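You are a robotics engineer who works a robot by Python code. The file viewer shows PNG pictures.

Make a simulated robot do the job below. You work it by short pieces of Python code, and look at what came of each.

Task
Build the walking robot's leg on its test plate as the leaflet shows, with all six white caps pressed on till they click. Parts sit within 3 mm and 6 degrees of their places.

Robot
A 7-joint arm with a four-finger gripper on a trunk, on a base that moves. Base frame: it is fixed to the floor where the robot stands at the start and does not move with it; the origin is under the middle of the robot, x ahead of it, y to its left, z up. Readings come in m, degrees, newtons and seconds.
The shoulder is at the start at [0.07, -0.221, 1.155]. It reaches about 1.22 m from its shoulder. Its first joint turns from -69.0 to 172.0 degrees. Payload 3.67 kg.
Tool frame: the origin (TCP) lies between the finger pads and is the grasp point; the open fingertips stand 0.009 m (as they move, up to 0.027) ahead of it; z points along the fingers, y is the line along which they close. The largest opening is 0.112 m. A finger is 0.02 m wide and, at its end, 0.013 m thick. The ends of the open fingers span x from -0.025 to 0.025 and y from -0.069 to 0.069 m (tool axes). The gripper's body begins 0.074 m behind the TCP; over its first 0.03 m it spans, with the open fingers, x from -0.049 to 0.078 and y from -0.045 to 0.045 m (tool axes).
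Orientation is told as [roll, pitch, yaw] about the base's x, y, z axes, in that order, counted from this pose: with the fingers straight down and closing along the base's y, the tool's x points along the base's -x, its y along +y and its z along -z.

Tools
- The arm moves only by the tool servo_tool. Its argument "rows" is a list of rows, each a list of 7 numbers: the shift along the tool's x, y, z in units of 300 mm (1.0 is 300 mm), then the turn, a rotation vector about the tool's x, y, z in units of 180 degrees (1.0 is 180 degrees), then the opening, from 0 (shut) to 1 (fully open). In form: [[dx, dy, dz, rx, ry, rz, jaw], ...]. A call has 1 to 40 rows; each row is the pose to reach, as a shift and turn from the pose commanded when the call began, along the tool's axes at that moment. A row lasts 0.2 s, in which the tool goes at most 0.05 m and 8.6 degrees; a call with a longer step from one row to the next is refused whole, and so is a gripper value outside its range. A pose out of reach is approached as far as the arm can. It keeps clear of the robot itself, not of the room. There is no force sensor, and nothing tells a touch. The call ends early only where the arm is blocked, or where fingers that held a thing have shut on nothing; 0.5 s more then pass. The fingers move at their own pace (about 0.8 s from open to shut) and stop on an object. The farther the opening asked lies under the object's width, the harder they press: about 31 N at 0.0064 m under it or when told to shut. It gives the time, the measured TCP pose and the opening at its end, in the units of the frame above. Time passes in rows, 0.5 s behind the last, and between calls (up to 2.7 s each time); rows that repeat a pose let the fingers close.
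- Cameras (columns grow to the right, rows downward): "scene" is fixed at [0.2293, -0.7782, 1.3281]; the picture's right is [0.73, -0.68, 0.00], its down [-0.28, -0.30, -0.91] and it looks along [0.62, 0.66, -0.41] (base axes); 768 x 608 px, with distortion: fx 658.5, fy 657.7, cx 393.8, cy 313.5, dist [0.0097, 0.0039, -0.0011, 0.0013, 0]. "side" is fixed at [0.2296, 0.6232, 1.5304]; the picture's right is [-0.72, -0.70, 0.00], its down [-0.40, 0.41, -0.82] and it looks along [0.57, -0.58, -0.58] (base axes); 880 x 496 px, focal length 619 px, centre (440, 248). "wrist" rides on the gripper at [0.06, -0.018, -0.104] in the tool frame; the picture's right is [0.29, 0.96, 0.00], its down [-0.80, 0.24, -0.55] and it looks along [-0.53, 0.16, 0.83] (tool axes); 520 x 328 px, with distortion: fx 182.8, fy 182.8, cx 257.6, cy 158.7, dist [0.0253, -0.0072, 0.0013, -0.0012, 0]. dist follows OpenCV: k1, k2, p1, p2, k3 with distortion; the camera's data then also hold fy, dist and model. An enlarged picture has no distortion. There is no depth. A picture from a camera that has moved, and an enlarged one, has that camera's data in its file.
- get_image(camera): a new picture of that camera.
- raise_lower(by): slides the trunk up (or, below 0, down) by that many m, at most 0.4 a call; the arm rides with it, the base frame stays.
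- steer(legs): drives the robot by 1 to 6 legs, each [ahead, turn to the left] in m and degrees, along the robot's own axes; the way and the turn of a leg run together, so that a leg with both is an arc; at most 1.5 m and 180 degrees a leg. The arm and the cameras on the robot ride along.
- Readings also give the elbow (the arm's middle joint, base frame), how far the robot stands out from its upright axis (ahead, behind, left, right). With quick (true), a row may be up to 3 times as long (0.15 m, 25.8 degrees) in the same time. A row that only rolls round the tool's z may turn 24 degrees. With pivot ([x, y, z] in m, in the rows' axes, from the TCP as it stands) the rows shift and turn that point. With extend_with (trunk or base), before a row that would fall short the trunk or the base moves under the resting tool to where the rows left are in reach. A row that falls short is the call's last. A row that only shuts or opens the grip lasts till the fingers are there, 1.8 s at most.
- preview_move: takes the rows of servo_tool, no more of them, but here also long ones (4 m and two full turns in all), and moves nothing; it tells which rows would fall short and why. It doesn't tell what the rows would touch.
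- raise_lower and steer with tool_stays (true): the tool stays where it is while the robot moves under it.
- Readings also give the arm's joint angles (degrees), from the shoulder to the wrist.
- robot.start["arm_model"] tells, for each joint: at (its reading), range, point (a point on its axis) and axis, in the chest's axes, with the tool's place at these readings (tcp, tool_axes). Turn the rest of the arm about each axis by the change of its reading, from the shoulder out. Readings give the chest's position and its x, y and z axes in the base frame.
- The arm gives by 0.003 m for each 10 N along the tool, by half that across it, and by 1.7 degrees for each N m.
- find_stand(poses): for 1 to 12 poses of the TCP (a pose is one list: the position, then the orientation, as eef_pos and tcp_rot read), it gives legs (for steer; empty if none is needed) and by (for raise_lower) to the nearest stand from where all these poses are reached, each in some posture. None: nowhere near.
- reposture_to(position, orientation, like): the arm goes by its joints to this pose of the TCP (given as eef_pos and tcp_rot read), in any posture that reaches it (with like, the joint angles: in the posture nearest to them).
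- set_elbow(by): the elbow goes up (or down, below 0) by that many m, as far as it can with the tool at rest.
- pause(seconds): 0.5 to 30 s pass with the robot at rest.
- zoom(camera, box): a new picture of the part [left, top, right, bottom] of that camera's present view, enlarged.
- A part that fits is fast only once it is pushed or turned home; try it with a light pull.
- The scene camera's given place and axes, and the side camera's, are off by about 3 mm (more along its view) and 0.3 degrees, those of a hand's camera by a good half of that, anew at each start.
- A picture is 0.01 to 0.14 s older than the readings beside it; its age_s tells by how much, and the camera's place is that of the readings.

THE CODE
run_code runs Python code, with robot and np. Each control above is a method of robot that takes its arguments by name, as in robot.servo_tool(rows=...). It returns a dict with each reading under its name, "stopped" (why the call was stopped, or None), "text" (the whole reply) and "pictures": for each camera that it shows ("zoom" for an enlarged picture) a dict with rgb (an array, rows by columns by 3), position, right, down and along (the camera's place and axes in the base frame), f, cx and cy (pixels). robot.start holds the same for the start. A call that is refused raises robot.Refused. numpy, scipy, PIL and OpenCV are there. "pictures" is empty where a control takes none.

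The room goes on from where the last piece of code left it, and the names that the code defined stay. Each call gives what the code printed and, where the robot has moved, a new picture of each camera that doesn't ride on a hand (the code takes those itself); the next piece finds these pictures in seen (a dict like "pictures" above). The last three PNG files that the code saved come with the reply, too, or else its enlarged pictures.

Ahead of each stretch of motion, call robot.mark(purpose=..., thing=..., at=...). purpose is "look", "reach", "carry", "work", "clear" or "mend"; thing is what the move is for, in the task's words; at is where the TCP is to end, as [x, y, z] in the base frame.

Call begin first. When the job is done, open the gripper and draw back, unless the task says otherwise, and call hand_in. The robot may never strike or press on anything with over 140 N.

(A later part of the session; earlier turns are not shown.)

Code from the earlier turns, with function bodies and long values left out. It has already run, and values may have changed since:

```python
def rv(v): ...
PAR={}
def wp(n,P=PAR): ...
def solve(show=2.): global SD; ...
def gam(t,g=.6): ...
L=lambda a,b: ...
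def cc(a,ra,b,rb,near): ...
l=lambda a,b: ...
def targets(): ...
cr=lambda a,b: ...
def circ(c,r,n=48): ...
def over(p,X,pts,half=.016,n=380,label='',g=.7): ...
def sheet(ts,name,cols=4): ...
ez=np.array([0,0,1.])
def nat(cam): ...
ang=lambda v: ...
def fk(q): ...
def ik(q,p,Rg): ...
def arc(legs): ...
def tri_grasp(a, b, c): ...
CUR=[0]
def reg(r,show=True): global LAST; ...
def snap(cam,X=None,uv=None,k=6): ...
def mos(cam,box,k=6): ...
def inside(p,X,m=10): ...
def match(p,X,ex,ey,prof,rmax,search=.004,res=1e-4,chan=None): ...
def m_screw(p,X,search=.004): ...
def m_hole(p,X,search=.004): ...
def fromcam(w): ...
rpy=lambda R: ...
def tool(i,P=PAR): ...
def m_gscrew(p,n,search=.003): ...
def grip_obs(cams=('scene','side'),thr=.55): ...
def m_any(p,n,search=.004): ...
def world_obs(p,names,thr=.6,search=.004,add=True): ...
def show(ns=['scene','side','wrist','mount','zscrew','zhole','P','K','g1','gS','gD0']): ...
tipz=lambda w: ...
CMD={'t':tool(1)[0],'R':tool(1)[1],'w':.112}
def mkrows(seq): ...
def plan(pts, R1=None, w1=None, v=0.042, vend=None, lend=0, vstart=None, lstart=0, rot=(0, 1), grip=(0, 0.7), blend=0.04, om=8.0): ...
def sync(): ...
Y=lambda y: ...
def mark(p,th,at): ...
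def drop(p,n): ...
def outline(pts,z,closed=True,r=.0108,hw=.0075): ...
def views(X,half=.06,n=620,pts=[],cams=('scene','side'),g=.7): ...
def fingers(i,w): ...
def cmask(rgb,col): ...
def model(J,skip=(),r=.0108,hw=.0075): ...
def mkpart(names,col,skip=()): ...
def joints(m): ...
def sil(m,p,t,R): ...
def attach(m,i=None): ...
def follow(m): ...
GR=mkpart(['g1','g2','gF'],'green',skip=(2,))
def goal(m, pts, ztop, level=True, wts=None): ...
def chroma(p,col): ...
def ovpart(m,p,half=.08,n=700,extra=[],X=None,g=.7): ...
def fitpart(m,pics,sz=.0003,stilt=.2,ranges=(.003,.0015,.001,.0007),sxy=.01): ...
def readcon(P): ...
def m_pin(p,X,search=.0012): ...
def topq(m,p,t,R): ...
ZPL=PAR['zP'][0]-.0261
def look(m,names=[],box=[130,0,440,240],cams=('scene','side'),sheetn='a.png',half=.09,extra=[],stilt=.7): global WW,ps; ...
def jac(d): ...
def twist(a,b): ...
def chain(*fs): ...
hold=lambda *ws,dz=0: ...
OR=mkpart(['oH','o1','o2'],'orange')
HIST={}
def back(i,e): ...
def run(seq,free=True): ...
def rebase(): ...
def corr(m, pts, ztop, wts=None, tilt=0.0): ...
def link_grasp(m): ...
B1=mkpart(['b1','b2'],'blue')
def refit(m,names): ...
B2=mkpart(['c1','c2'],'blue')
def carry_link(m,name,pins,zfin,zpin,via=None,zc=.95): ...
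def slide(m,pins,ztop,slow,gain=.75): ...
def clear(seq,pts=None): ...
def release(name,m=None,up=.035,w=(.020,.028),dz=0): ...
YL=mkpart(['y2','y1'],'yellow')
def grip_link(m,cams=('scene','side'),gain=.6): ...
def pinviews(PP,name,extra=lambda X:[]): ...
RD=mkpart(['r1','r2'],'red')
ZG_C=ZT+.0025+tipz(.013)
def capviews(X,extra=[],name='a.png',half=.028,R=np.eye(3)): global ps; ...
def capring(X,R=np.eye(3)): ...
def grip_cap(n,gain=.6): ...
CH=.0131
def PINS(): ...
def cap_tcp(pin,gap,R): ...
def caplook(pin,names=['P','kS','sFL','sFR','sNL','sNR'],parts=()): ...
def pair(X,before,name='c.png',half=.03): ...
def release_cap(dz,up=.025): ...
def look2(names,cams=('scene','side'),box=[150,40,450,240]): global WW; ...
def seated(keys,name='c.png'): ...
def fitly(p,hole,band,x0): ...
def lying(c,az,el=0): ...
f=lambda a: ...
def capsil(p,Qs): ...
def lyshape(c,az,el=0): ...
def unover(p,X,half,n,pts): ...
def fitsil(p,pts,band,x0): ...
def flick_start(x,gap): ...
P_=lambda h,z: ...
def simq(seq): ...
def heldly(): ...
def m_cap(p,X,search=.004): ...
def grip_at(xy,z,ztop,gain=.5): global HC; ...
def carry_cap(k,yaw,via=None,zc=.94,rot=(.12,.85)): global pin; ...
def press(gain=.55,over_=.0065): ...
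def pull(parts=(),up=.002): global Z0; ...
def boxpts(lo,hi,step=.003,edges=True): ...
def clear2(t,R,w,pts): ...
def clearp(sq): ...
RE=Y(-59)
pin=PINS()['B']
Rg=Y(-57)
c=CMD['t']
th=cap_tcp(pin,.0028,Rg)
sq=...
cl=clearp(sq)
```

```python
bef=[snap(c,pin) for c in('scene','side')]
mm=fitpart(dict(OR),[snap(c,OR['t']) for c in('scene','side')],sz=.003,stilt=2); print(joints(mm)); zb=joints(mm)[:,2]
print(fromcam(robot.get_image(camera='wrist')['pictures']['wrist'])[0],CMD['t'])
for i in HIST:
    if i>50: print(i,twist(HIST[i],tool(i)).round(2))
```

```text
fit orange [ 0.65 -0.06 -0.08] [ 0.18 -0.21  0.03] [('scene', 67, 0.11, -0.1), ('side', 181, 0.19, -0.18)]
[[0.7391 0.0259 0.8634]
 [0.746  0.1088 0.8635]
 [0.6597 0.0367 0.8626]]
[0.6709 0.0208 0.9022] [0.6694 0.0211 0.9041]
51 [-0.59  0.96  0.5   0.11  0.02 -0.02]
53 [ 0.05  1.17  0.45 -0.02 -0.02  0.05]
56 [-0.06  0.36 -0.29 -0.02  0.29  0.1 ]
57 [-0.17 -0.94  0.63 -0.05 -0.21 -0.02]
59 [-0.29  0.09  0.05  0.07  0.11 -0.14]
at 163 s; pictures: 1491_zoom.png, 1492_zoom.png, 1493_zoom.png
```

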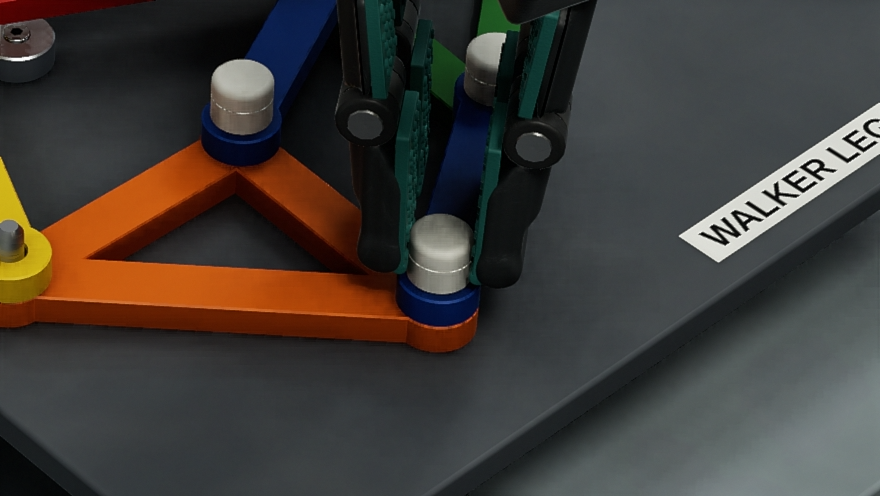

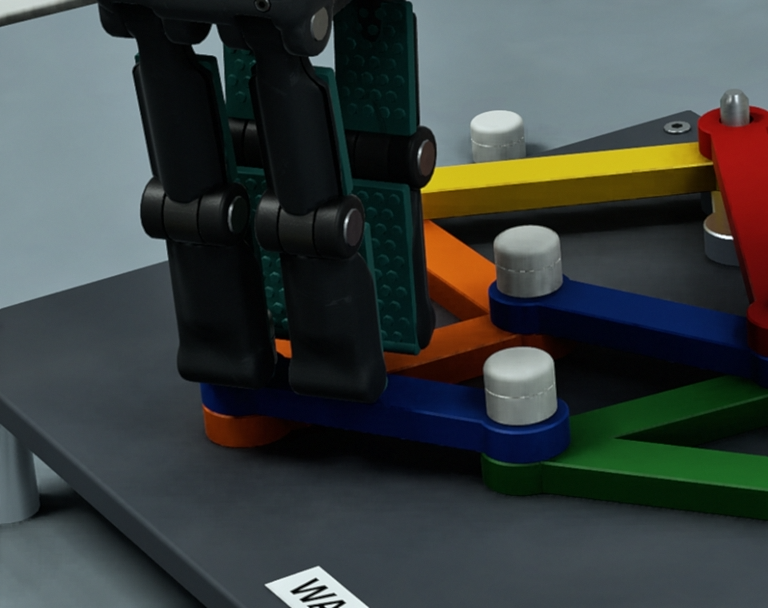

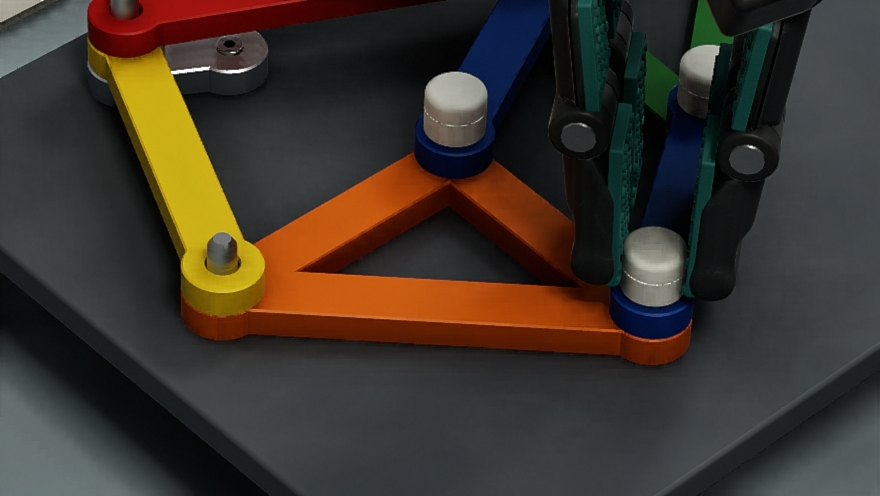

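```python
z1=tool(CUR[0])[0][2]; r=run(plan([CMD['t']+[-.0004,0,.0016]],v=.002),False)
grip_obs(thr=.45); solve(3); print('hand lift mm',(tool(CUR[0])[0][2]-z1)*1000); pair(pin,bef)
mm=fitpart(dict(OR),[snap(c,OR['t']) for c in('scene','side')],sz=.003,stilt=2); print('part lift',(joints(mm)[:,2]-zb)*1000,joints(mm))
```

```text
pose 62 t 163.3 [0.6695, 0.0206, 0.9026] [-0.1, -0.1, -57.0] w 0.0171 q [147.7, -13.6, 6.1, 126.6, 22.9, -21.1, 58.8] chest [0.0852, 0.0276, 1.1557] stop None
  rows 1 cam-tool [0.6698 0.0217 0.904 ] [ -0.06   0.02 -57.11] minus aim mm [ 0.76  0.63 -1.66] [-0.01  0.06 -0.11]
chi2 348.5 dof 900
hand lift mm 1.4321716476058954
fit orange [0.3  0.15 0.47] [ 0.06  0.36 -0.09] [('scene', 67, 0.12, -0.11), ('side', 183, 0.15, -0.14)]
part lift [0.3782 0.1338 1.1429] [[0.7387 0.0261 0.8638]
 [0.7458 0.1089 0.8636]
 [0.6593 0.037  0.8637]]
at 163 s; pictures: scene, side, c.png
```

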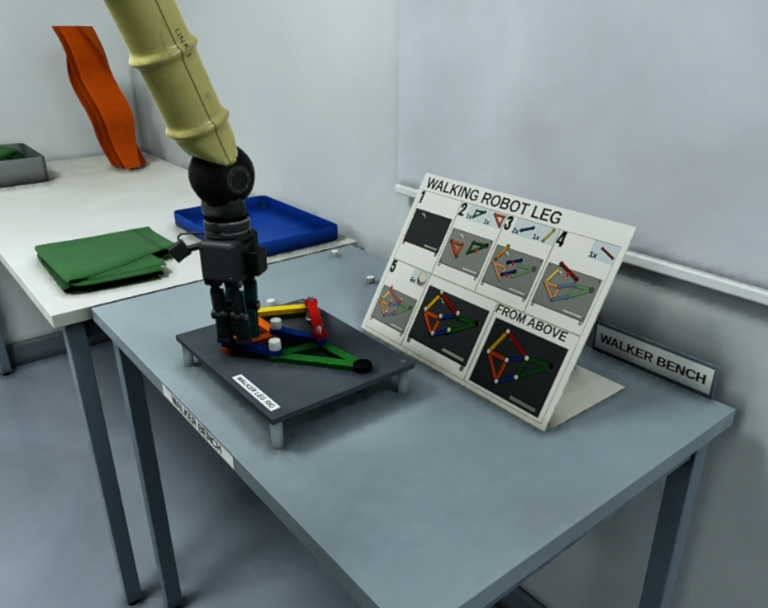

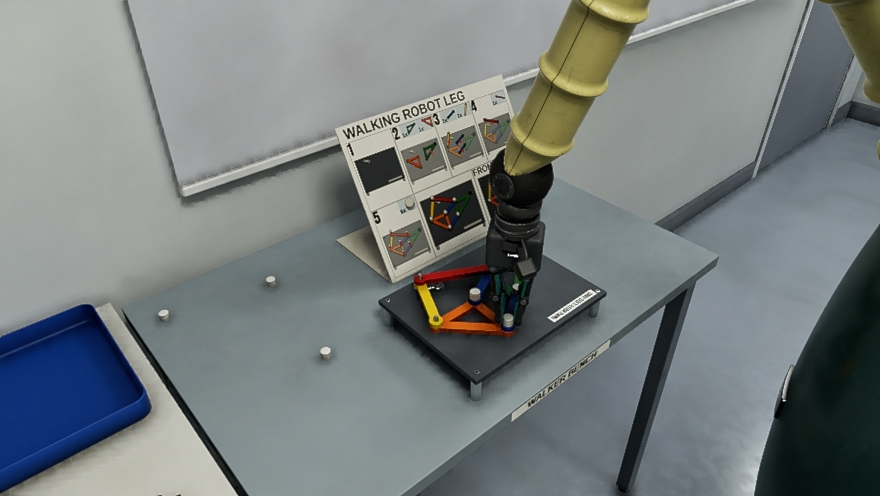

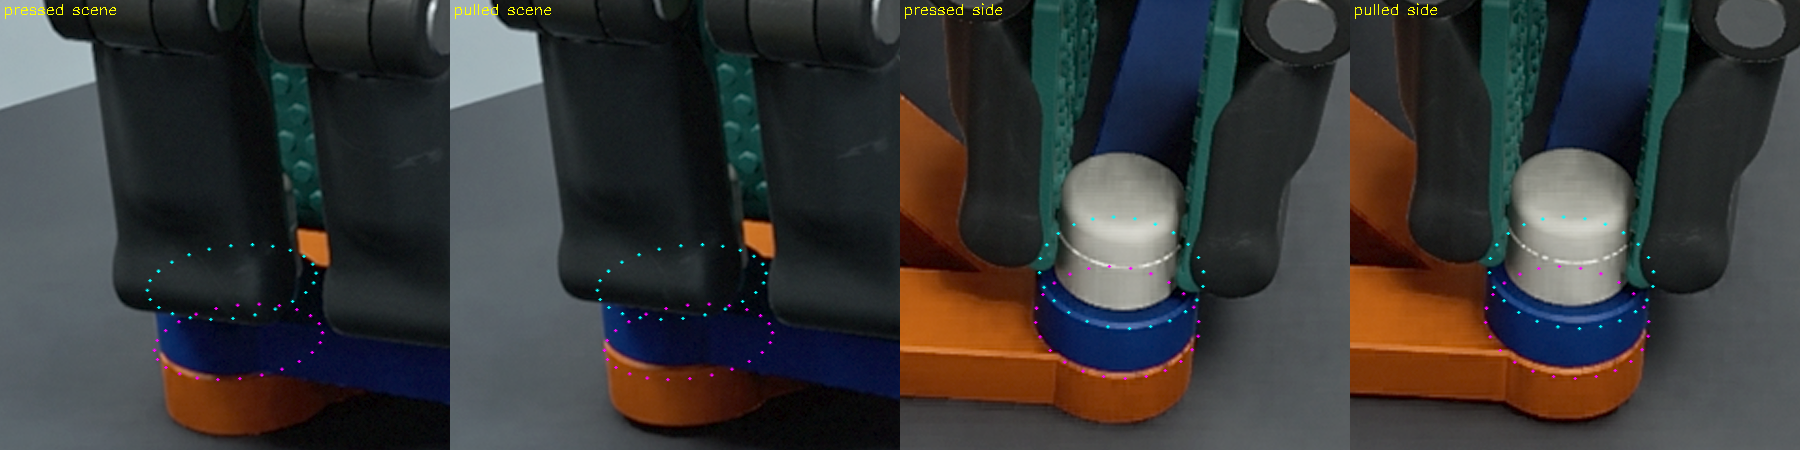

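```python
def release_cap(dz,up=.025,ws=(.018,.027)):
    c=CMD['t'].copy(); mark('clear','white cap',c+up*ez)
    r=run(chain(hold(*(((CMD['w'],) if dz else ())+ws),dz=dz),lambda:plan([c+up*ez],w1=.029,vstart=.012,lstart=.008))); rebase()
release_cap(-.002,up=.022,ws=(.02,.029))
def reach_cap(n,yaw,via=None):
    g=PAR[n]; c=CMD['t']
    sq=plan((via or [[c[0]+.005,c[1]+.005,.945],[g[0],g[1],.925]])+[[*g,ZG_C+.003]],Y(yaw),.029,v=.038,vend=.004,lend=.005,rot=(.1,.6),grip=(.1,.2),blend=.045)
    cl=clear(sq); print(cl); assert cl[0]>.012
    mark('reach','white cap',[*g,ZG_C]); r=run(sq); print(r['chest axes'][2])
    look2([]); capviews(wp(n)); t,R=tool(CUR[0]); print('cap in tool',(R.T@(wp(n)-t)*1000).round(1))
reach_cap('cC',-45)
refit(OR,'PAB'); refit(GR,'CDF'); seated('DPB')
```

```text
pose 63 t 165.0 [0.6697, 0.0213, 0.9261] [-0.1, 0.1, -57.2] w 0.0291 q [150.4, -13.8, 5.9, 126.8, 22.7, -23.8, 59.0] chest [0.0849, 0.0276, 1.1557] stop None
  rows 6 cam-tool [0.6696 0.0207 0.928 ] [ -0.15   0.08 -57.14] minus aim mm [ 0.55 -0.39  0.33] [-0.01  0.17 -0.14]
rebase [ 0.07 -0.03  0.03] [ 0.    0.02 -0.01]
(0.1599, 'body', 13)
pose 64 t 168.3 [0.8674, 0.2398, 0.8313] [-0.2, -0.3, -45.0] w 0.0291 q [123.2, -14.0, 16.2, 82.8, -9.8, -40.0, 83.8] chest [0.0856, 0.0279, 1.1534] stop None
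  rows 14 cam-tool [0.8679 0.2408 0.8313] [ -0.14  -0.14 -45.13] minus aim mm [-0.18  0.4  -0.62] [-0.2   0.01 -0.13]
[0.0003, -0.0002, 1.0]

chi2 354.4 dof 914
tool [0.8678 0.2407 0.832 ] [ -0.18  -0.2  -45.08] minus aim [-0.26  0.25  0.06]
cap in tool [-0.3  0.  18.5]
fit orange [ 0.44  0.26 -0.07] [-0.13  0.   -0.37] [('scene', 161, 0.09, -0.08), ('side', 201, 0.12, -0.12)]
PAB [[-0.33, 0.42], [0.5, 0.38], [-0.27, 1.37]] [0.8635 0.8631 0.8629]
fit green [ 0.1  -0.15 -0.09] [0.02 0.05 0.04] [('scene', 205, 0.09, -0.08), ('side', 183, 0.13, -0.13)]
CDF [[-0.71, 0.02], [-0.59, 0.53], [-1.38, 0.04]] [0.8634 0.863  0.8629]
at 168 s; pictures: scene, side, b.png, a.png, c.png
```

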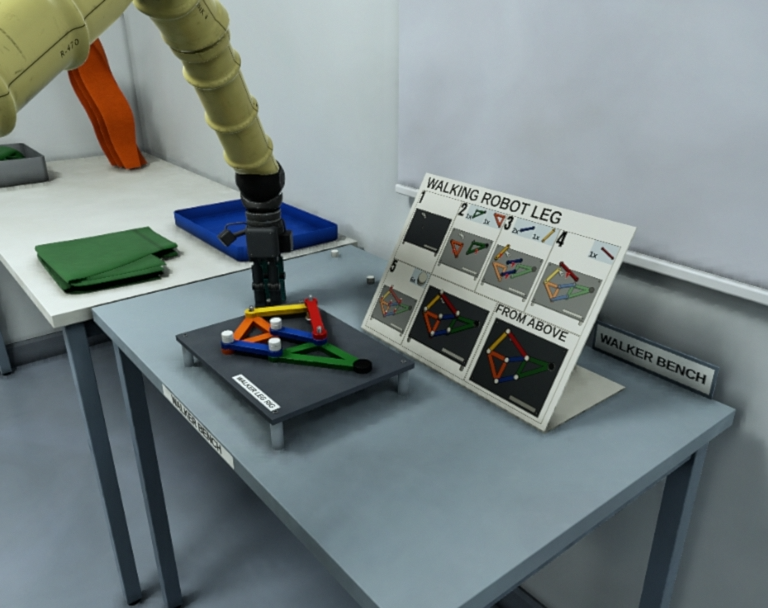

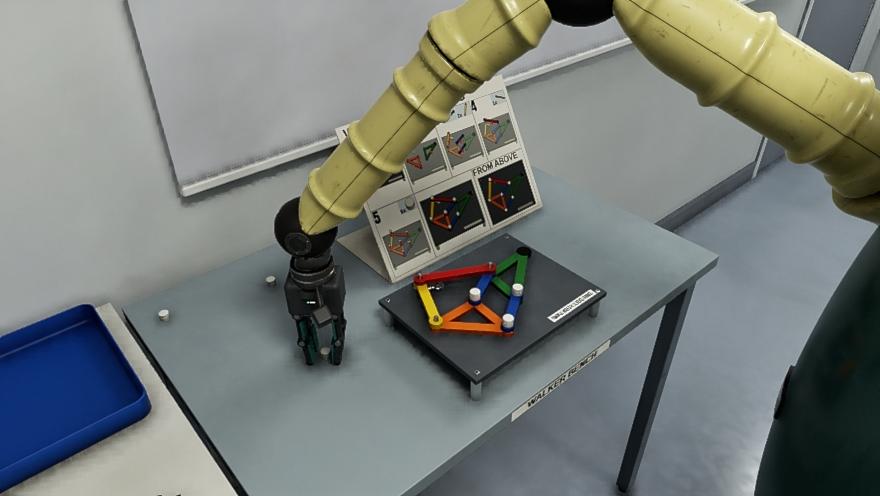

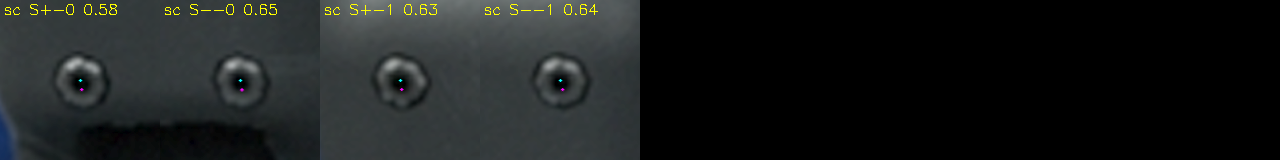

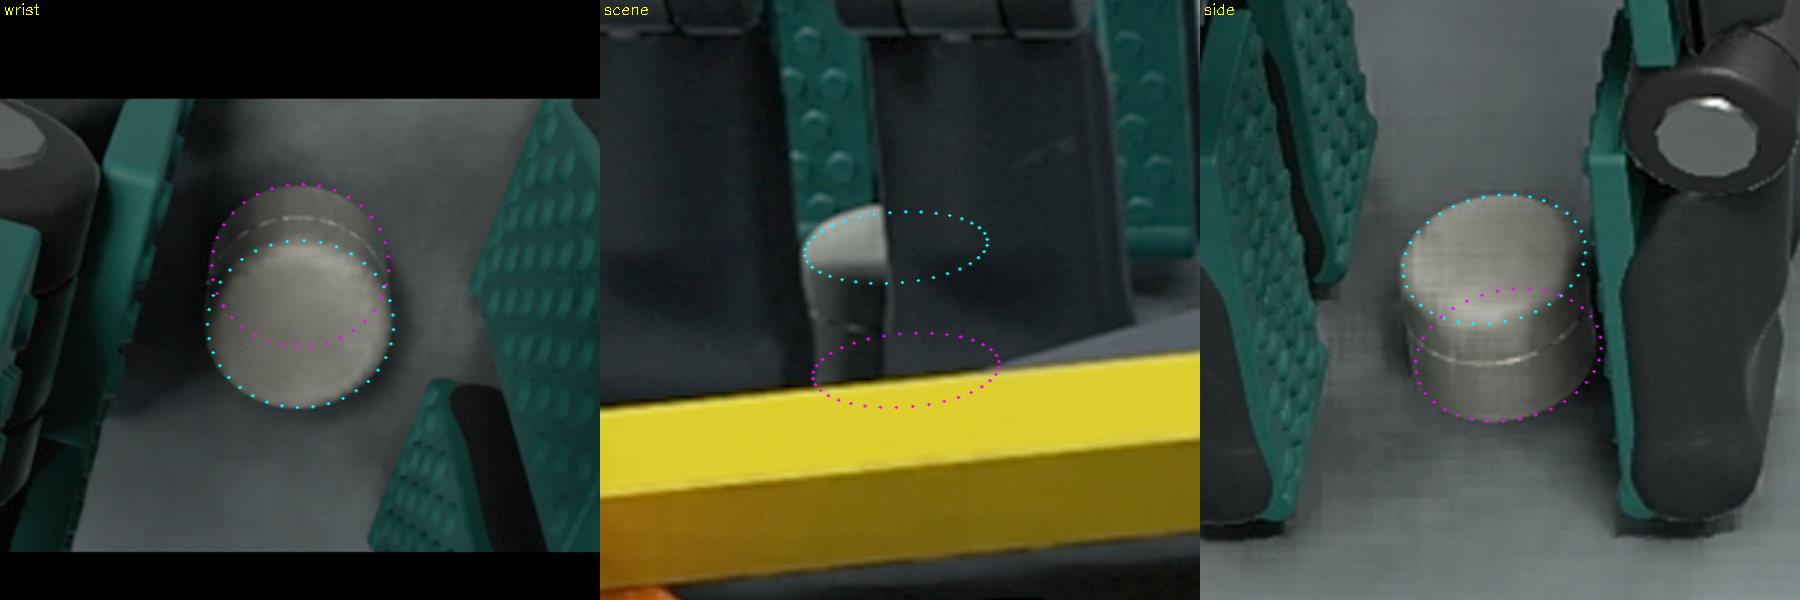

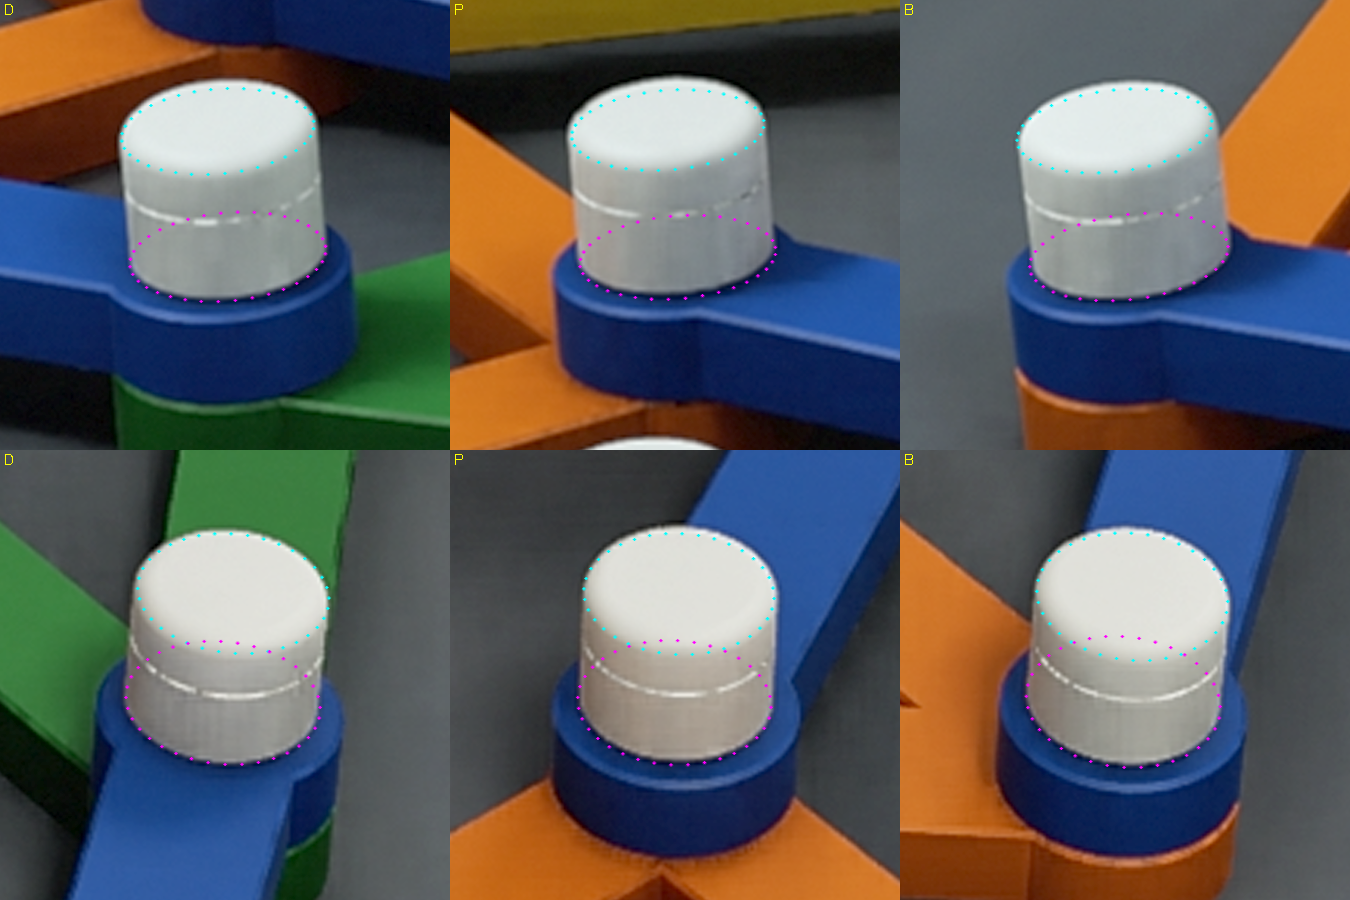

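```python
import inspect
print(CMD, tool(CUR[0]), PAR['cC'],ZG_C,PAR['zcap'])
```

```text
{'t': array([0.8681, 0.2404, 0.832 ]), 'R': array([[-0.7071,  0.7071, -0.    ],
       [ 0.7071,  0.7071, -0.    ],
       [-0.    ,  0.    , -1.    ]]), 'w': np.float64(0.029)} (array([0.8678, 0.2407, 0.832 ]), array([[-0.7061,  0.7081,  0.0003],
       [ 0.7081,  0.7061, -0.0047],
       [-0.0035, -0.0031, -1.    ]])) [0.868  0.2404] 0.8289637985446775 [0.8135]
at 168 s; pictures: none, as the robot has not moved
```

```python
grip_at(PAR['cC'],ZG_C,PAR['zcap'][0])
carry_cap('A',-45)
caplook(pin,parts=(GR,OR))
```

```text
pose 65 t 169.8 [0.8691, 0.2411, 0.8287] [-0.2, -0.2, -45.0] w 0.0136 q [122.8, -14.1, 16.1, 82.6, -9.8, -39.8, 83.8] chest [0.0855, 0.0281, 1.1534] stop None
  rows 5 cam-tool [0.8677 0.2409 0.8278] [ -0.16  -0.2  -45.2 ] minus aim mm [-0.49  0.66 -1.1 ] [-0.26 -0.03 -0.2 ]
chi2 360.5 dof 928
HC [0.     0.     0.0142]
rebase [-0.03  0.02 -0.03] [-0.01  0.    0.  ]
(0.1608, 'body', 0)
pose 66 t 172.8 [0.7465, 0.1091, 0.9094] [-0.2, -0.2, -45.0] w 0.0136 q [141.0, -6.6, 16.2, 111.7, -10.8, -29.6, 81.9] chest [0.0855, 0.028, 1.1536] stop None
  rows 13 cam-tool [0.7482 0.1093 0.9106] [ -0.22  -0.13 -45.07] minus aim mm [ 2.06  0.38 -0.06] [-0.25  0.06 -0.07]
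P 0.43 [-1.11 -1.65]; kS 0.9 [ 1.62 -0.49]; sFL 0.42 [1.3 3. ]; 
chi2 368.0 dof 944
tool [0.7468 0.1096 0.9105] [ -0.23  -0.15 -45.06] minus aim [ 0.65  0.73 -0.22] [-0.26  0.06 -0.06]
fit green [ 0.3  -0.52  0.  ] [-0.    0.   -0.03] [('wrist', 105, 0.02, -0.01)]
fit orange [-0.16 -0.24  0.  ] [0.   0.   0.23] [('wrist', 158, 0.12, -0.1)]
cap bottom - pin top mm [0.63 0.67 2.58]
at 173 s; pictures: scene, side, b.png, a.png
```

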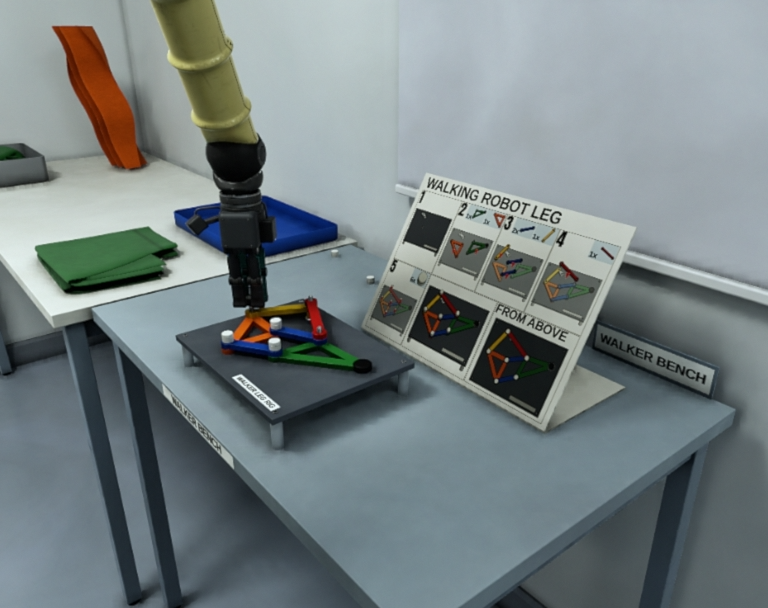

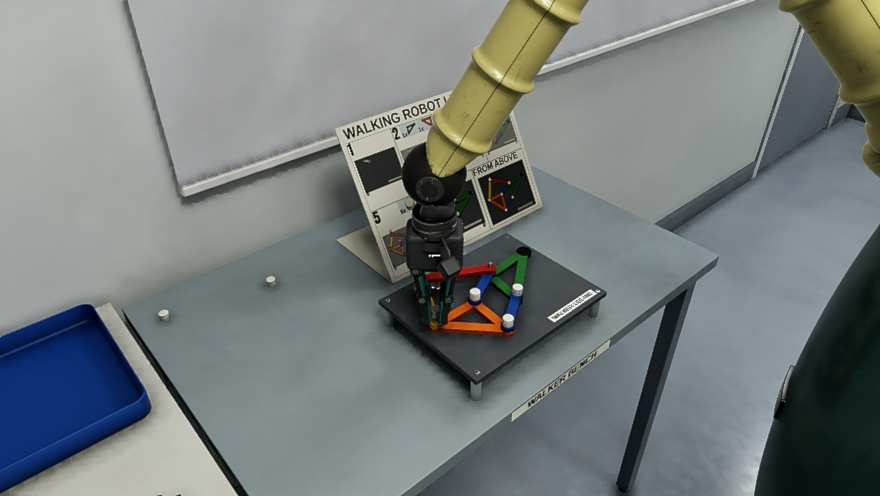

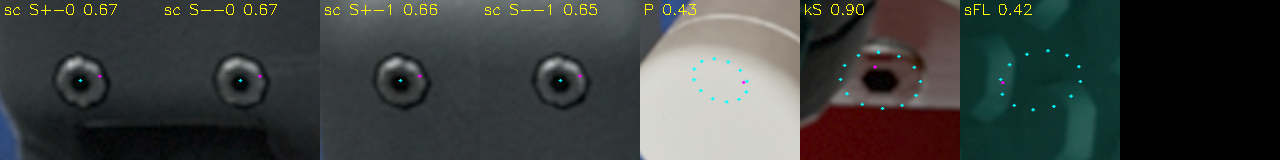

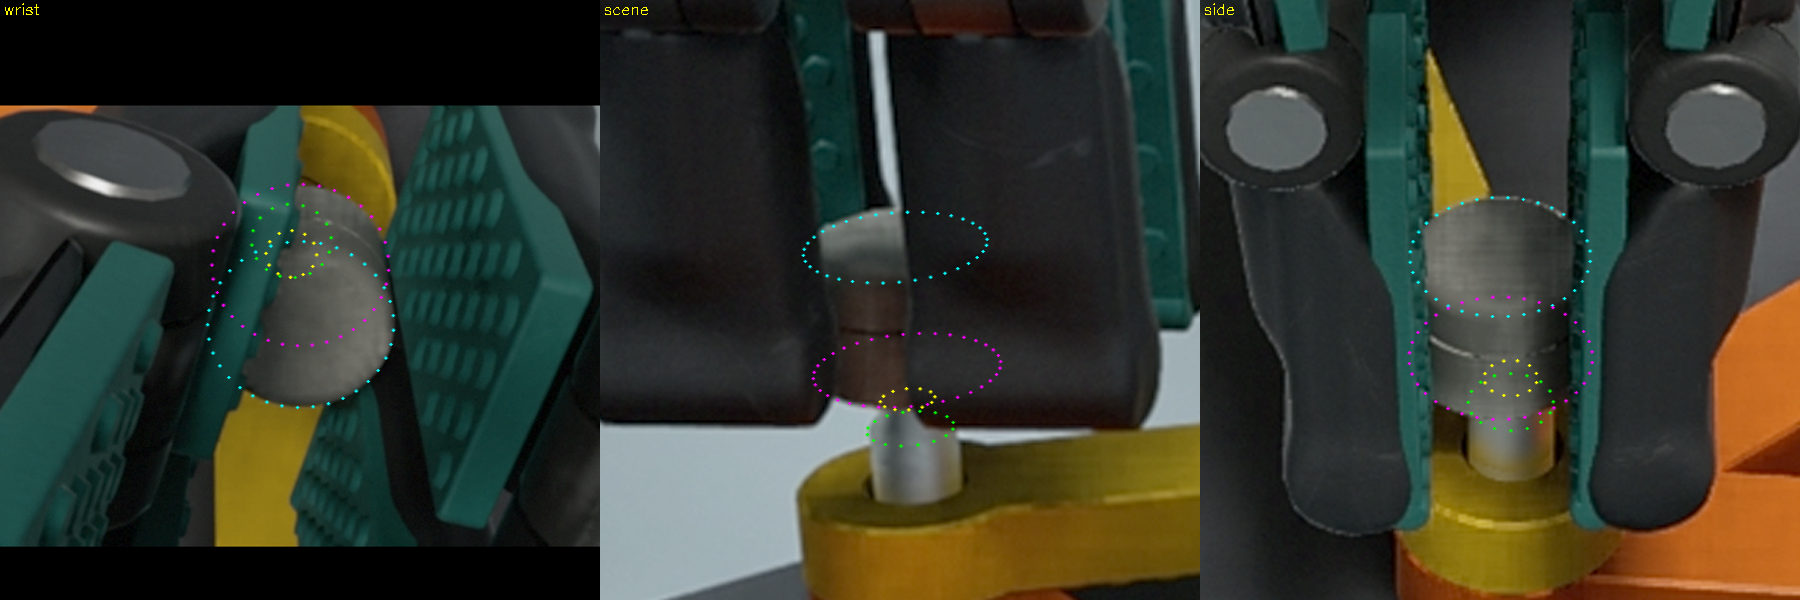

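```python
press()
caplook(pin,names=['sFR','sNL','sNR'])
```

```text
pose 67 t 174.2 [0.7455, 0.1102, 0.8997] [0.0, -0.2, -45.3] w 0.0136 q [140.0, -7.0, 15.8, 111.7, -10.7, -28.5, 81.8] chest [0.0849, 0.0275, 1.1544] stop None
  rows 6 cam-tool [0.746  0.1085 0.8996] [ -0.07  -0.29 -45.18] minus aim mm [0.22 0.02 6.01] [-0.26 -0.16 -0.18]

chi2 374.5 dof 958
tool [0.7464 0.109  0.9001] [ -0.06  -0.23 -45.22] minus aim [0.63 0.46 6.47] [-0.2  -0.12 -0.22]
cap bottom - pin top mm [ 0.31  0.04 -7.81]
at 174 s; pictures: scene, side, b.png, a.png
```

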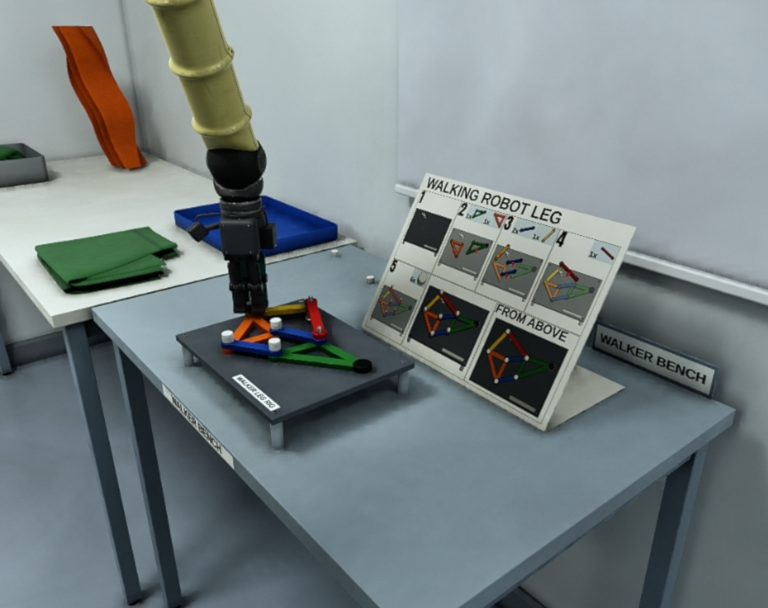

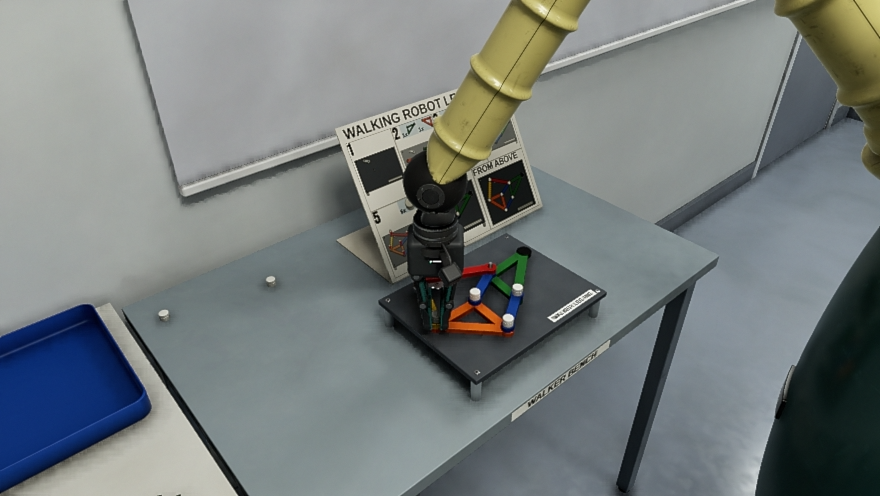

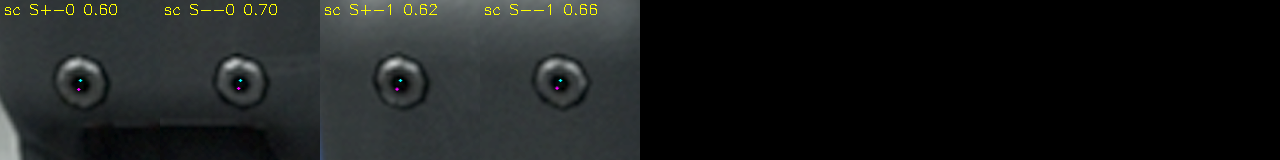

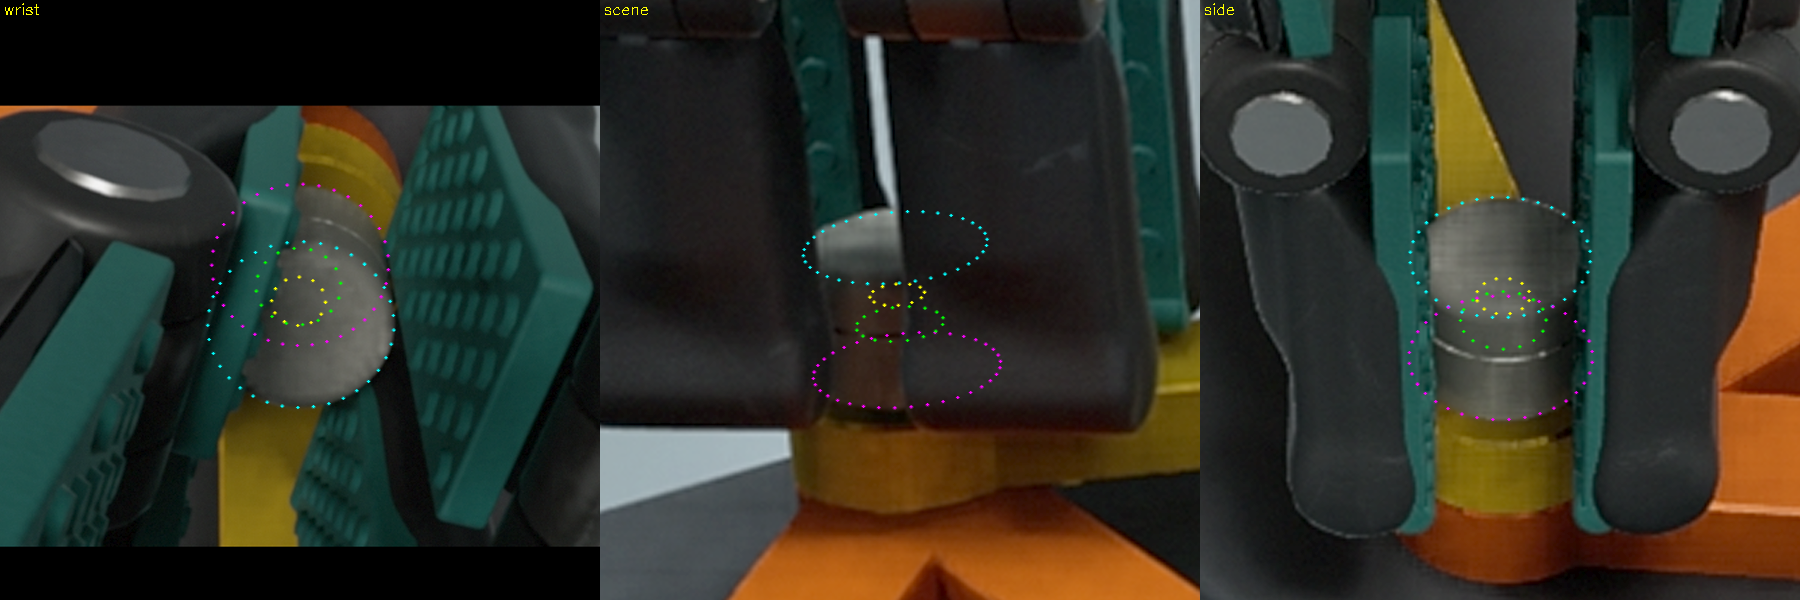

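```python
pull((OR,),up=.0033)
```

```text
fit orange [-0.12 -0.03 -0.07] [-0.07  0.11  0.06] [('scene', 180, 0.12, -0.08), ('side', 179, 0.13, -0.12)]
pose 68 t 175.1 [0.7455, 0.1084, 0.9015] [0.0, -0.1, -45.1] w 0.0136 q [140.3, -7.0, 15.9, 111.9, -10.6, -28.6, 81.7] chest [0.0859, 0.0276, 1.1534] stop None
  rows 3 cam-tool [0.7458 0.1088 0.901 ] [ -0.22  -0.16 -45.04] minus aim mm [ 0.03  0.25 -2.34] [-0.27  0.05 -0.04]
chi2 379.1 dof 972
hand lift mm 0.7899499642494145
fit orange [-0.33 -0.18  0.16] [0.21 0.04 0.26] [('scene', 177, 0.13, -0.09), ('side', 175, 0.16, -0.14)]
part lift mm [0.11 0.52 0.06]
at 175 s; pictures: scene, side, c.png
```

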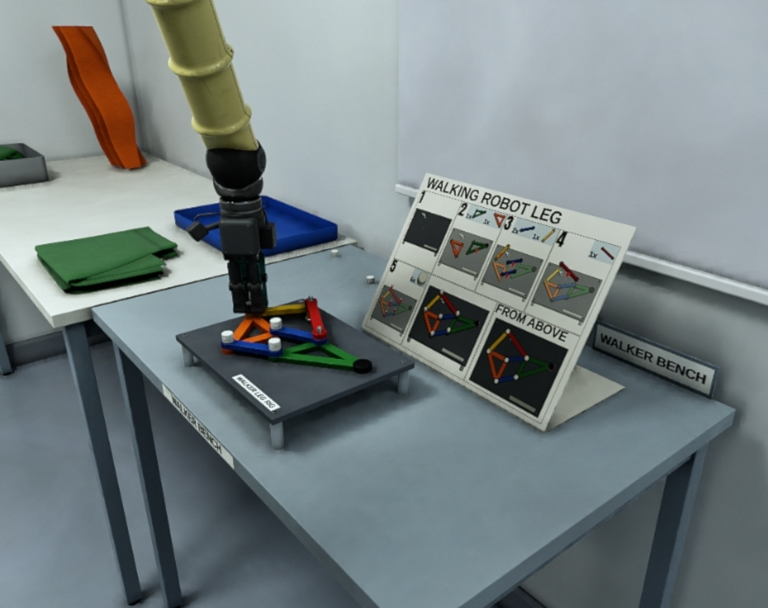

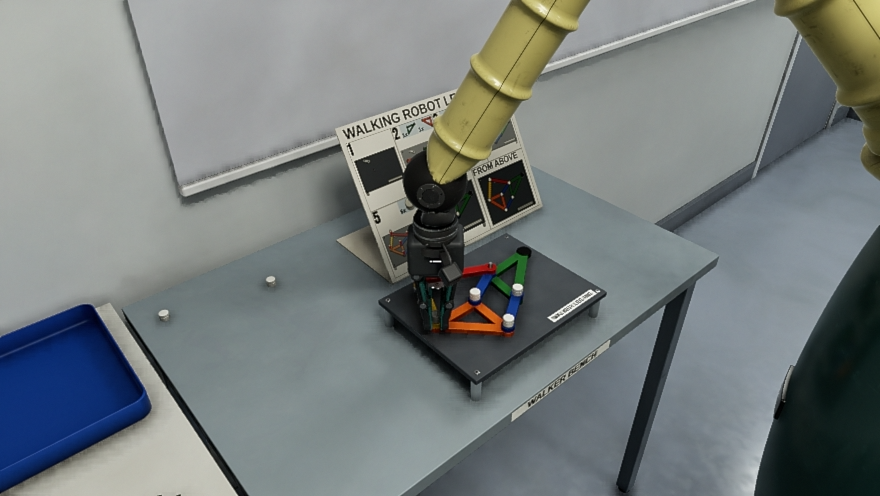

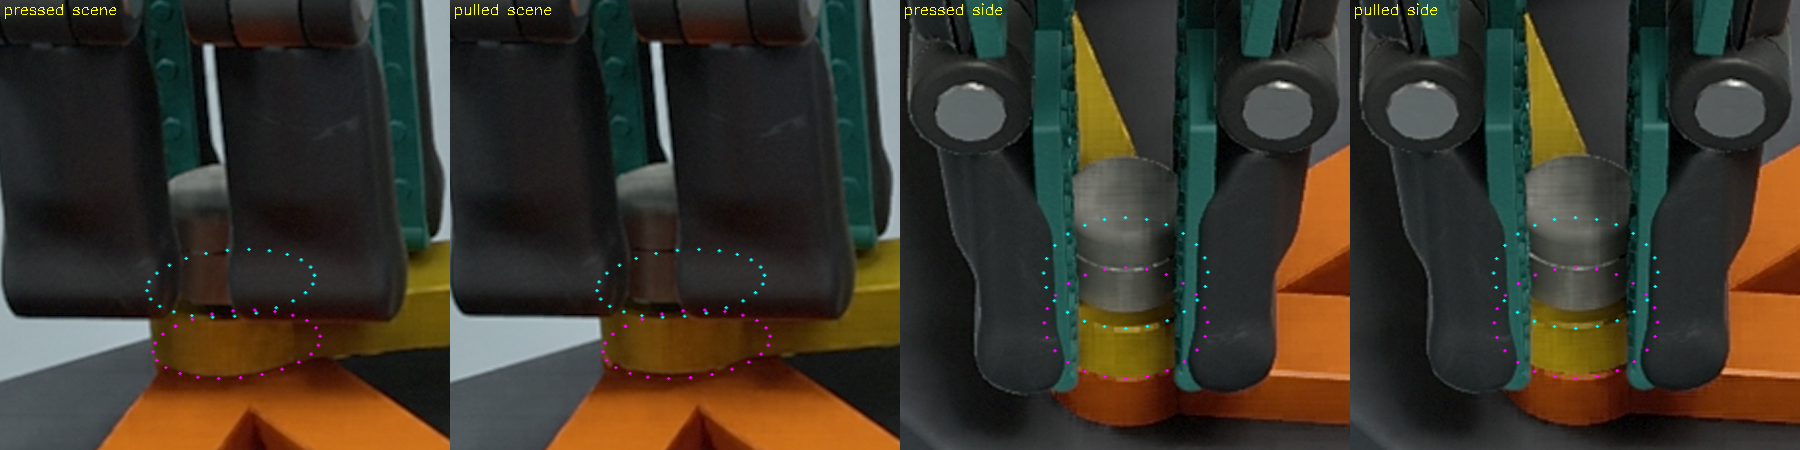

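```python
pull((OR,),up=CMD['t'][2]-tool(CUR[0])[0][2]+.002)
```

```text
fit orange [-0.34 -0.2   0.17] [0.27 0.01 0.25] [('scene', 179, 0.14, -0.1), ('side', 175, 0.15, -0.15)]
pose 69 t 175.7 [0.7451, 0.1069, 0.9034] [0.1, -0.1, -45.1] w 0.0136 q [140.5, -6.8, 15.9, 112.0, -10.5, -28.7, 81.6] chest [0.0857, 0.0276, 1.1537] stop None
  rows 1 cam-tool [0.7452 0.1093 0.9045] [ -0.02  -0.03 -45.03] minus aim mm [-0.57  0.78 -0.9 ] [-0.03 -0.01 -0.03]
chi2 388.1 dof 986
hand lift mm 2.6683457694438584
fit orange [-0.3  -0.31  2.2 ] [ 0.91 -0.06  0.19] [('scene', 178, 0.14, -0.09), ('side', 171, 0.14, -0.13)]
part lift mm [1.71 2.65 1.74]
at 176 s; pictures: scene, side, c.png
```

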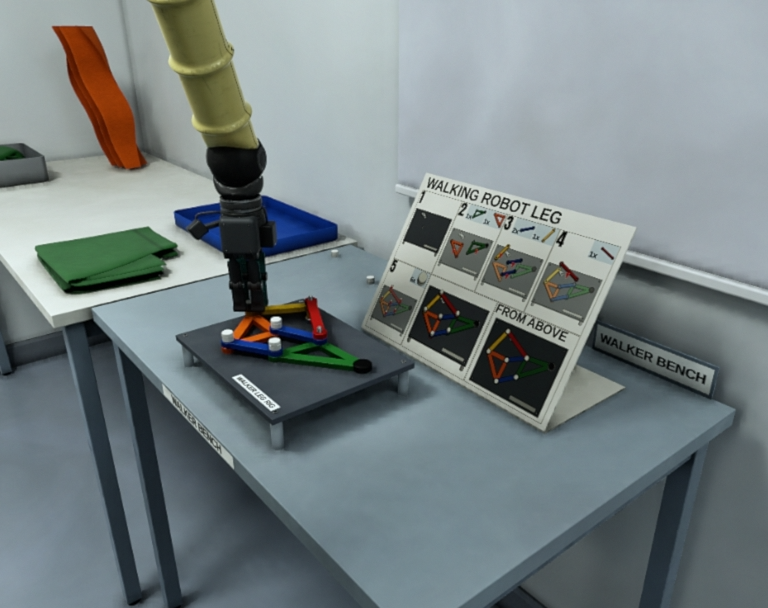

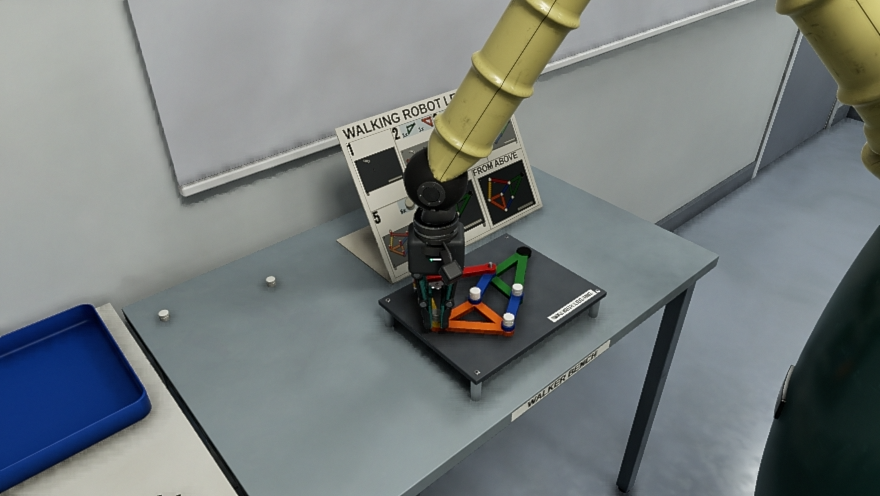

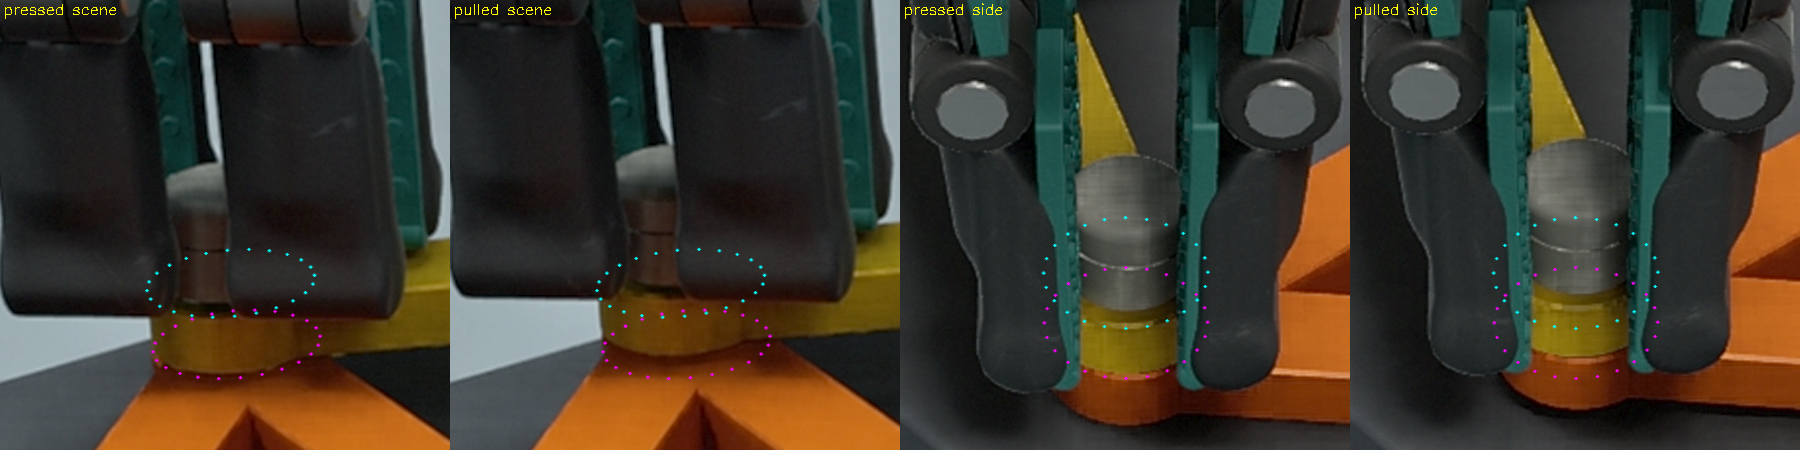

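```python
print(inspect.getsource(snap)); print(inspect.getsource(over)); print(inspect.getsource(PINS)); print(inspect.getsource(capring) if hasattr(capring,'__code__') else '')
XP=PINS()['P']+(CH-.008)*ez
PL=[snap(c,XP) for c in('scene','side')]
sheet([over(p,XP-.01*ez,capring(XP),half=.02,n=700,label='P lifted') for p in PL],'c.png',2)
```

```text
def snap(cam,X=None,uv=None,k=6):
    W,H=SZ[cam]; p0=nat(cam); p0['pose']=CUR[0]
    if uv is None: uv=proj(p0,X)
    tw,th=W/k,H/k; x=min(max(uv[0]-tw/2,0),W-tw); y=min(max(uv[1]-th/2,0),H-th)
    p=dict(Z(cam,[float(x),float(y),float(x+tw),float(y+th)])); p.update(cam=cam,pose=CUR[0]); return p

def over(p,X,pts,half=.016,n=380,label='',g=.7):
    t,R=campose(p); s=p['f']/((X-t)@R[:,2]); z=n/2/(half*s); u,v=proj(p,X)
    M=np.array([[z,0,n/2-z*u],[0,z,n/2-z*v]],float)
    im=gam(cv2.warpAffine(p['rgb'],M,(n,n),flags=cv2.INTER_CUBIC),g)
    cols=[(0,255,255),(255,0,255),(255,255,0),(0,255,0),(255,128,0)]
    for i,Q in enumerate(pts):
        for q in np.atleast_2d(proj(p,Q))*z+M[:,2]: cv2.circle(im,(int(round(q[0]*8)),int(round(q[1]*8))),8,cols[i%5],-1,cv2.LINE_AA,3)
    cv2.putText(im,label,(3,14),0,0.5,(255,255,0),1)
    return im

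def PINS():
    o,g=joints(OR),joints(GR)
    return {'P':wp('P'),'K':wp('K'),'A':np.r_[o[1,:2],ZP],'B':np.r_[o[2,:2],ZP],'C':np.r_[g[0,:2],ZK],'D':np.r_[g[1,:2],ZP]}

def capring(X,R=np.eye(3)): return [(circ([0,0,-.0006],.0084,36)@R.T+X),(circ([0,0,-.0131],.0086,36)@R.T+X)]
at 176 s; pictures: c.png
```

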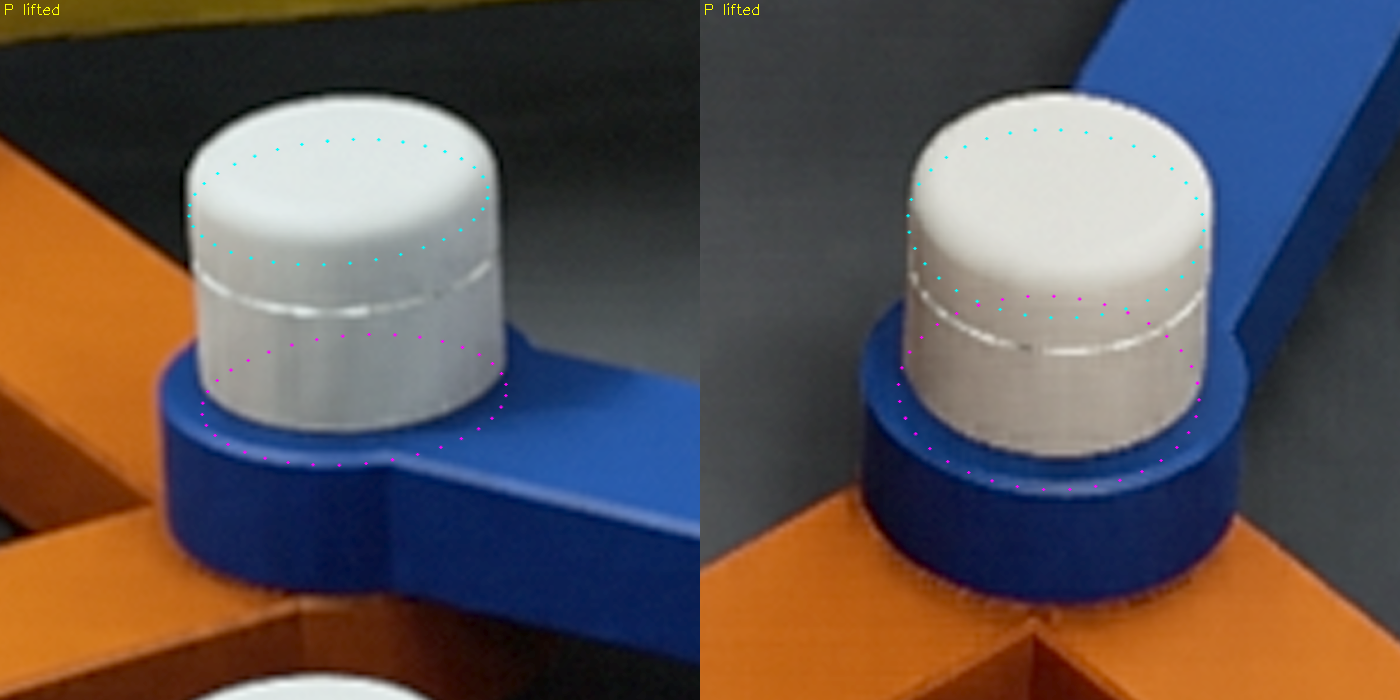

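```python
print(PINS(),CH,ZPL)
for m in (OR,GR,B1,B2,YL,RD): print({k:(v if np.size(v)<4 else None) for k,v in m.items() if not isinstance(v,(list,dict))})
seated('DBP')
```

```text
{'P': array([0.739 , 0.0257, 0.8803]), 'K': array([0.833 , 0.0603, 0.8894]), 'A': array([0.7461, 0.1089, 0.8806]), 'B': array([0.6594, 0.0374, 0.8806]), 'C': array([ 0.7687, -0.047 ,  0.8896]), 'D': array([ 0.6967, -0.0326,  0.8806])} 0.0131 0.854302695096894
{'J': None, 'Q': None, 'N': None, 'col': 'orange', 't': array([0.7147, 0.0575, 0.8632]), 'R': None, 'hR': None}
{'J': None, 'Q': None, 'N': None, 'col': 'green', 't': array([ 0.7452, -0.0748,  0.8631]), 'R': None, 'hR': None}
{'J': None, 'Q': None, 'N': None, 'col': 'blue', 't': array([ 0.7543, -0.0108,  0.8723]), 'R': None, 'hR': None}
{'J': None, 'Q': None, 'N': None, 'col': 'blue', 't': array([0.6779, 0.0022, 0.8722]), 'R': None, 'hR': None}
{'J': None, 'Q': None, 'N': None, 'col': 'yellow', 't': array([0.7889, 0.0848, 0.8722]), 'R': None, 'hR': None}
{'J': None, 'Q': None, 'N': None, 'col': 'red', 't': array([0.8007, 0.0069, 0.8812]), 'R': None, 'hR': None}
at 176 s; pictures: c.png
```

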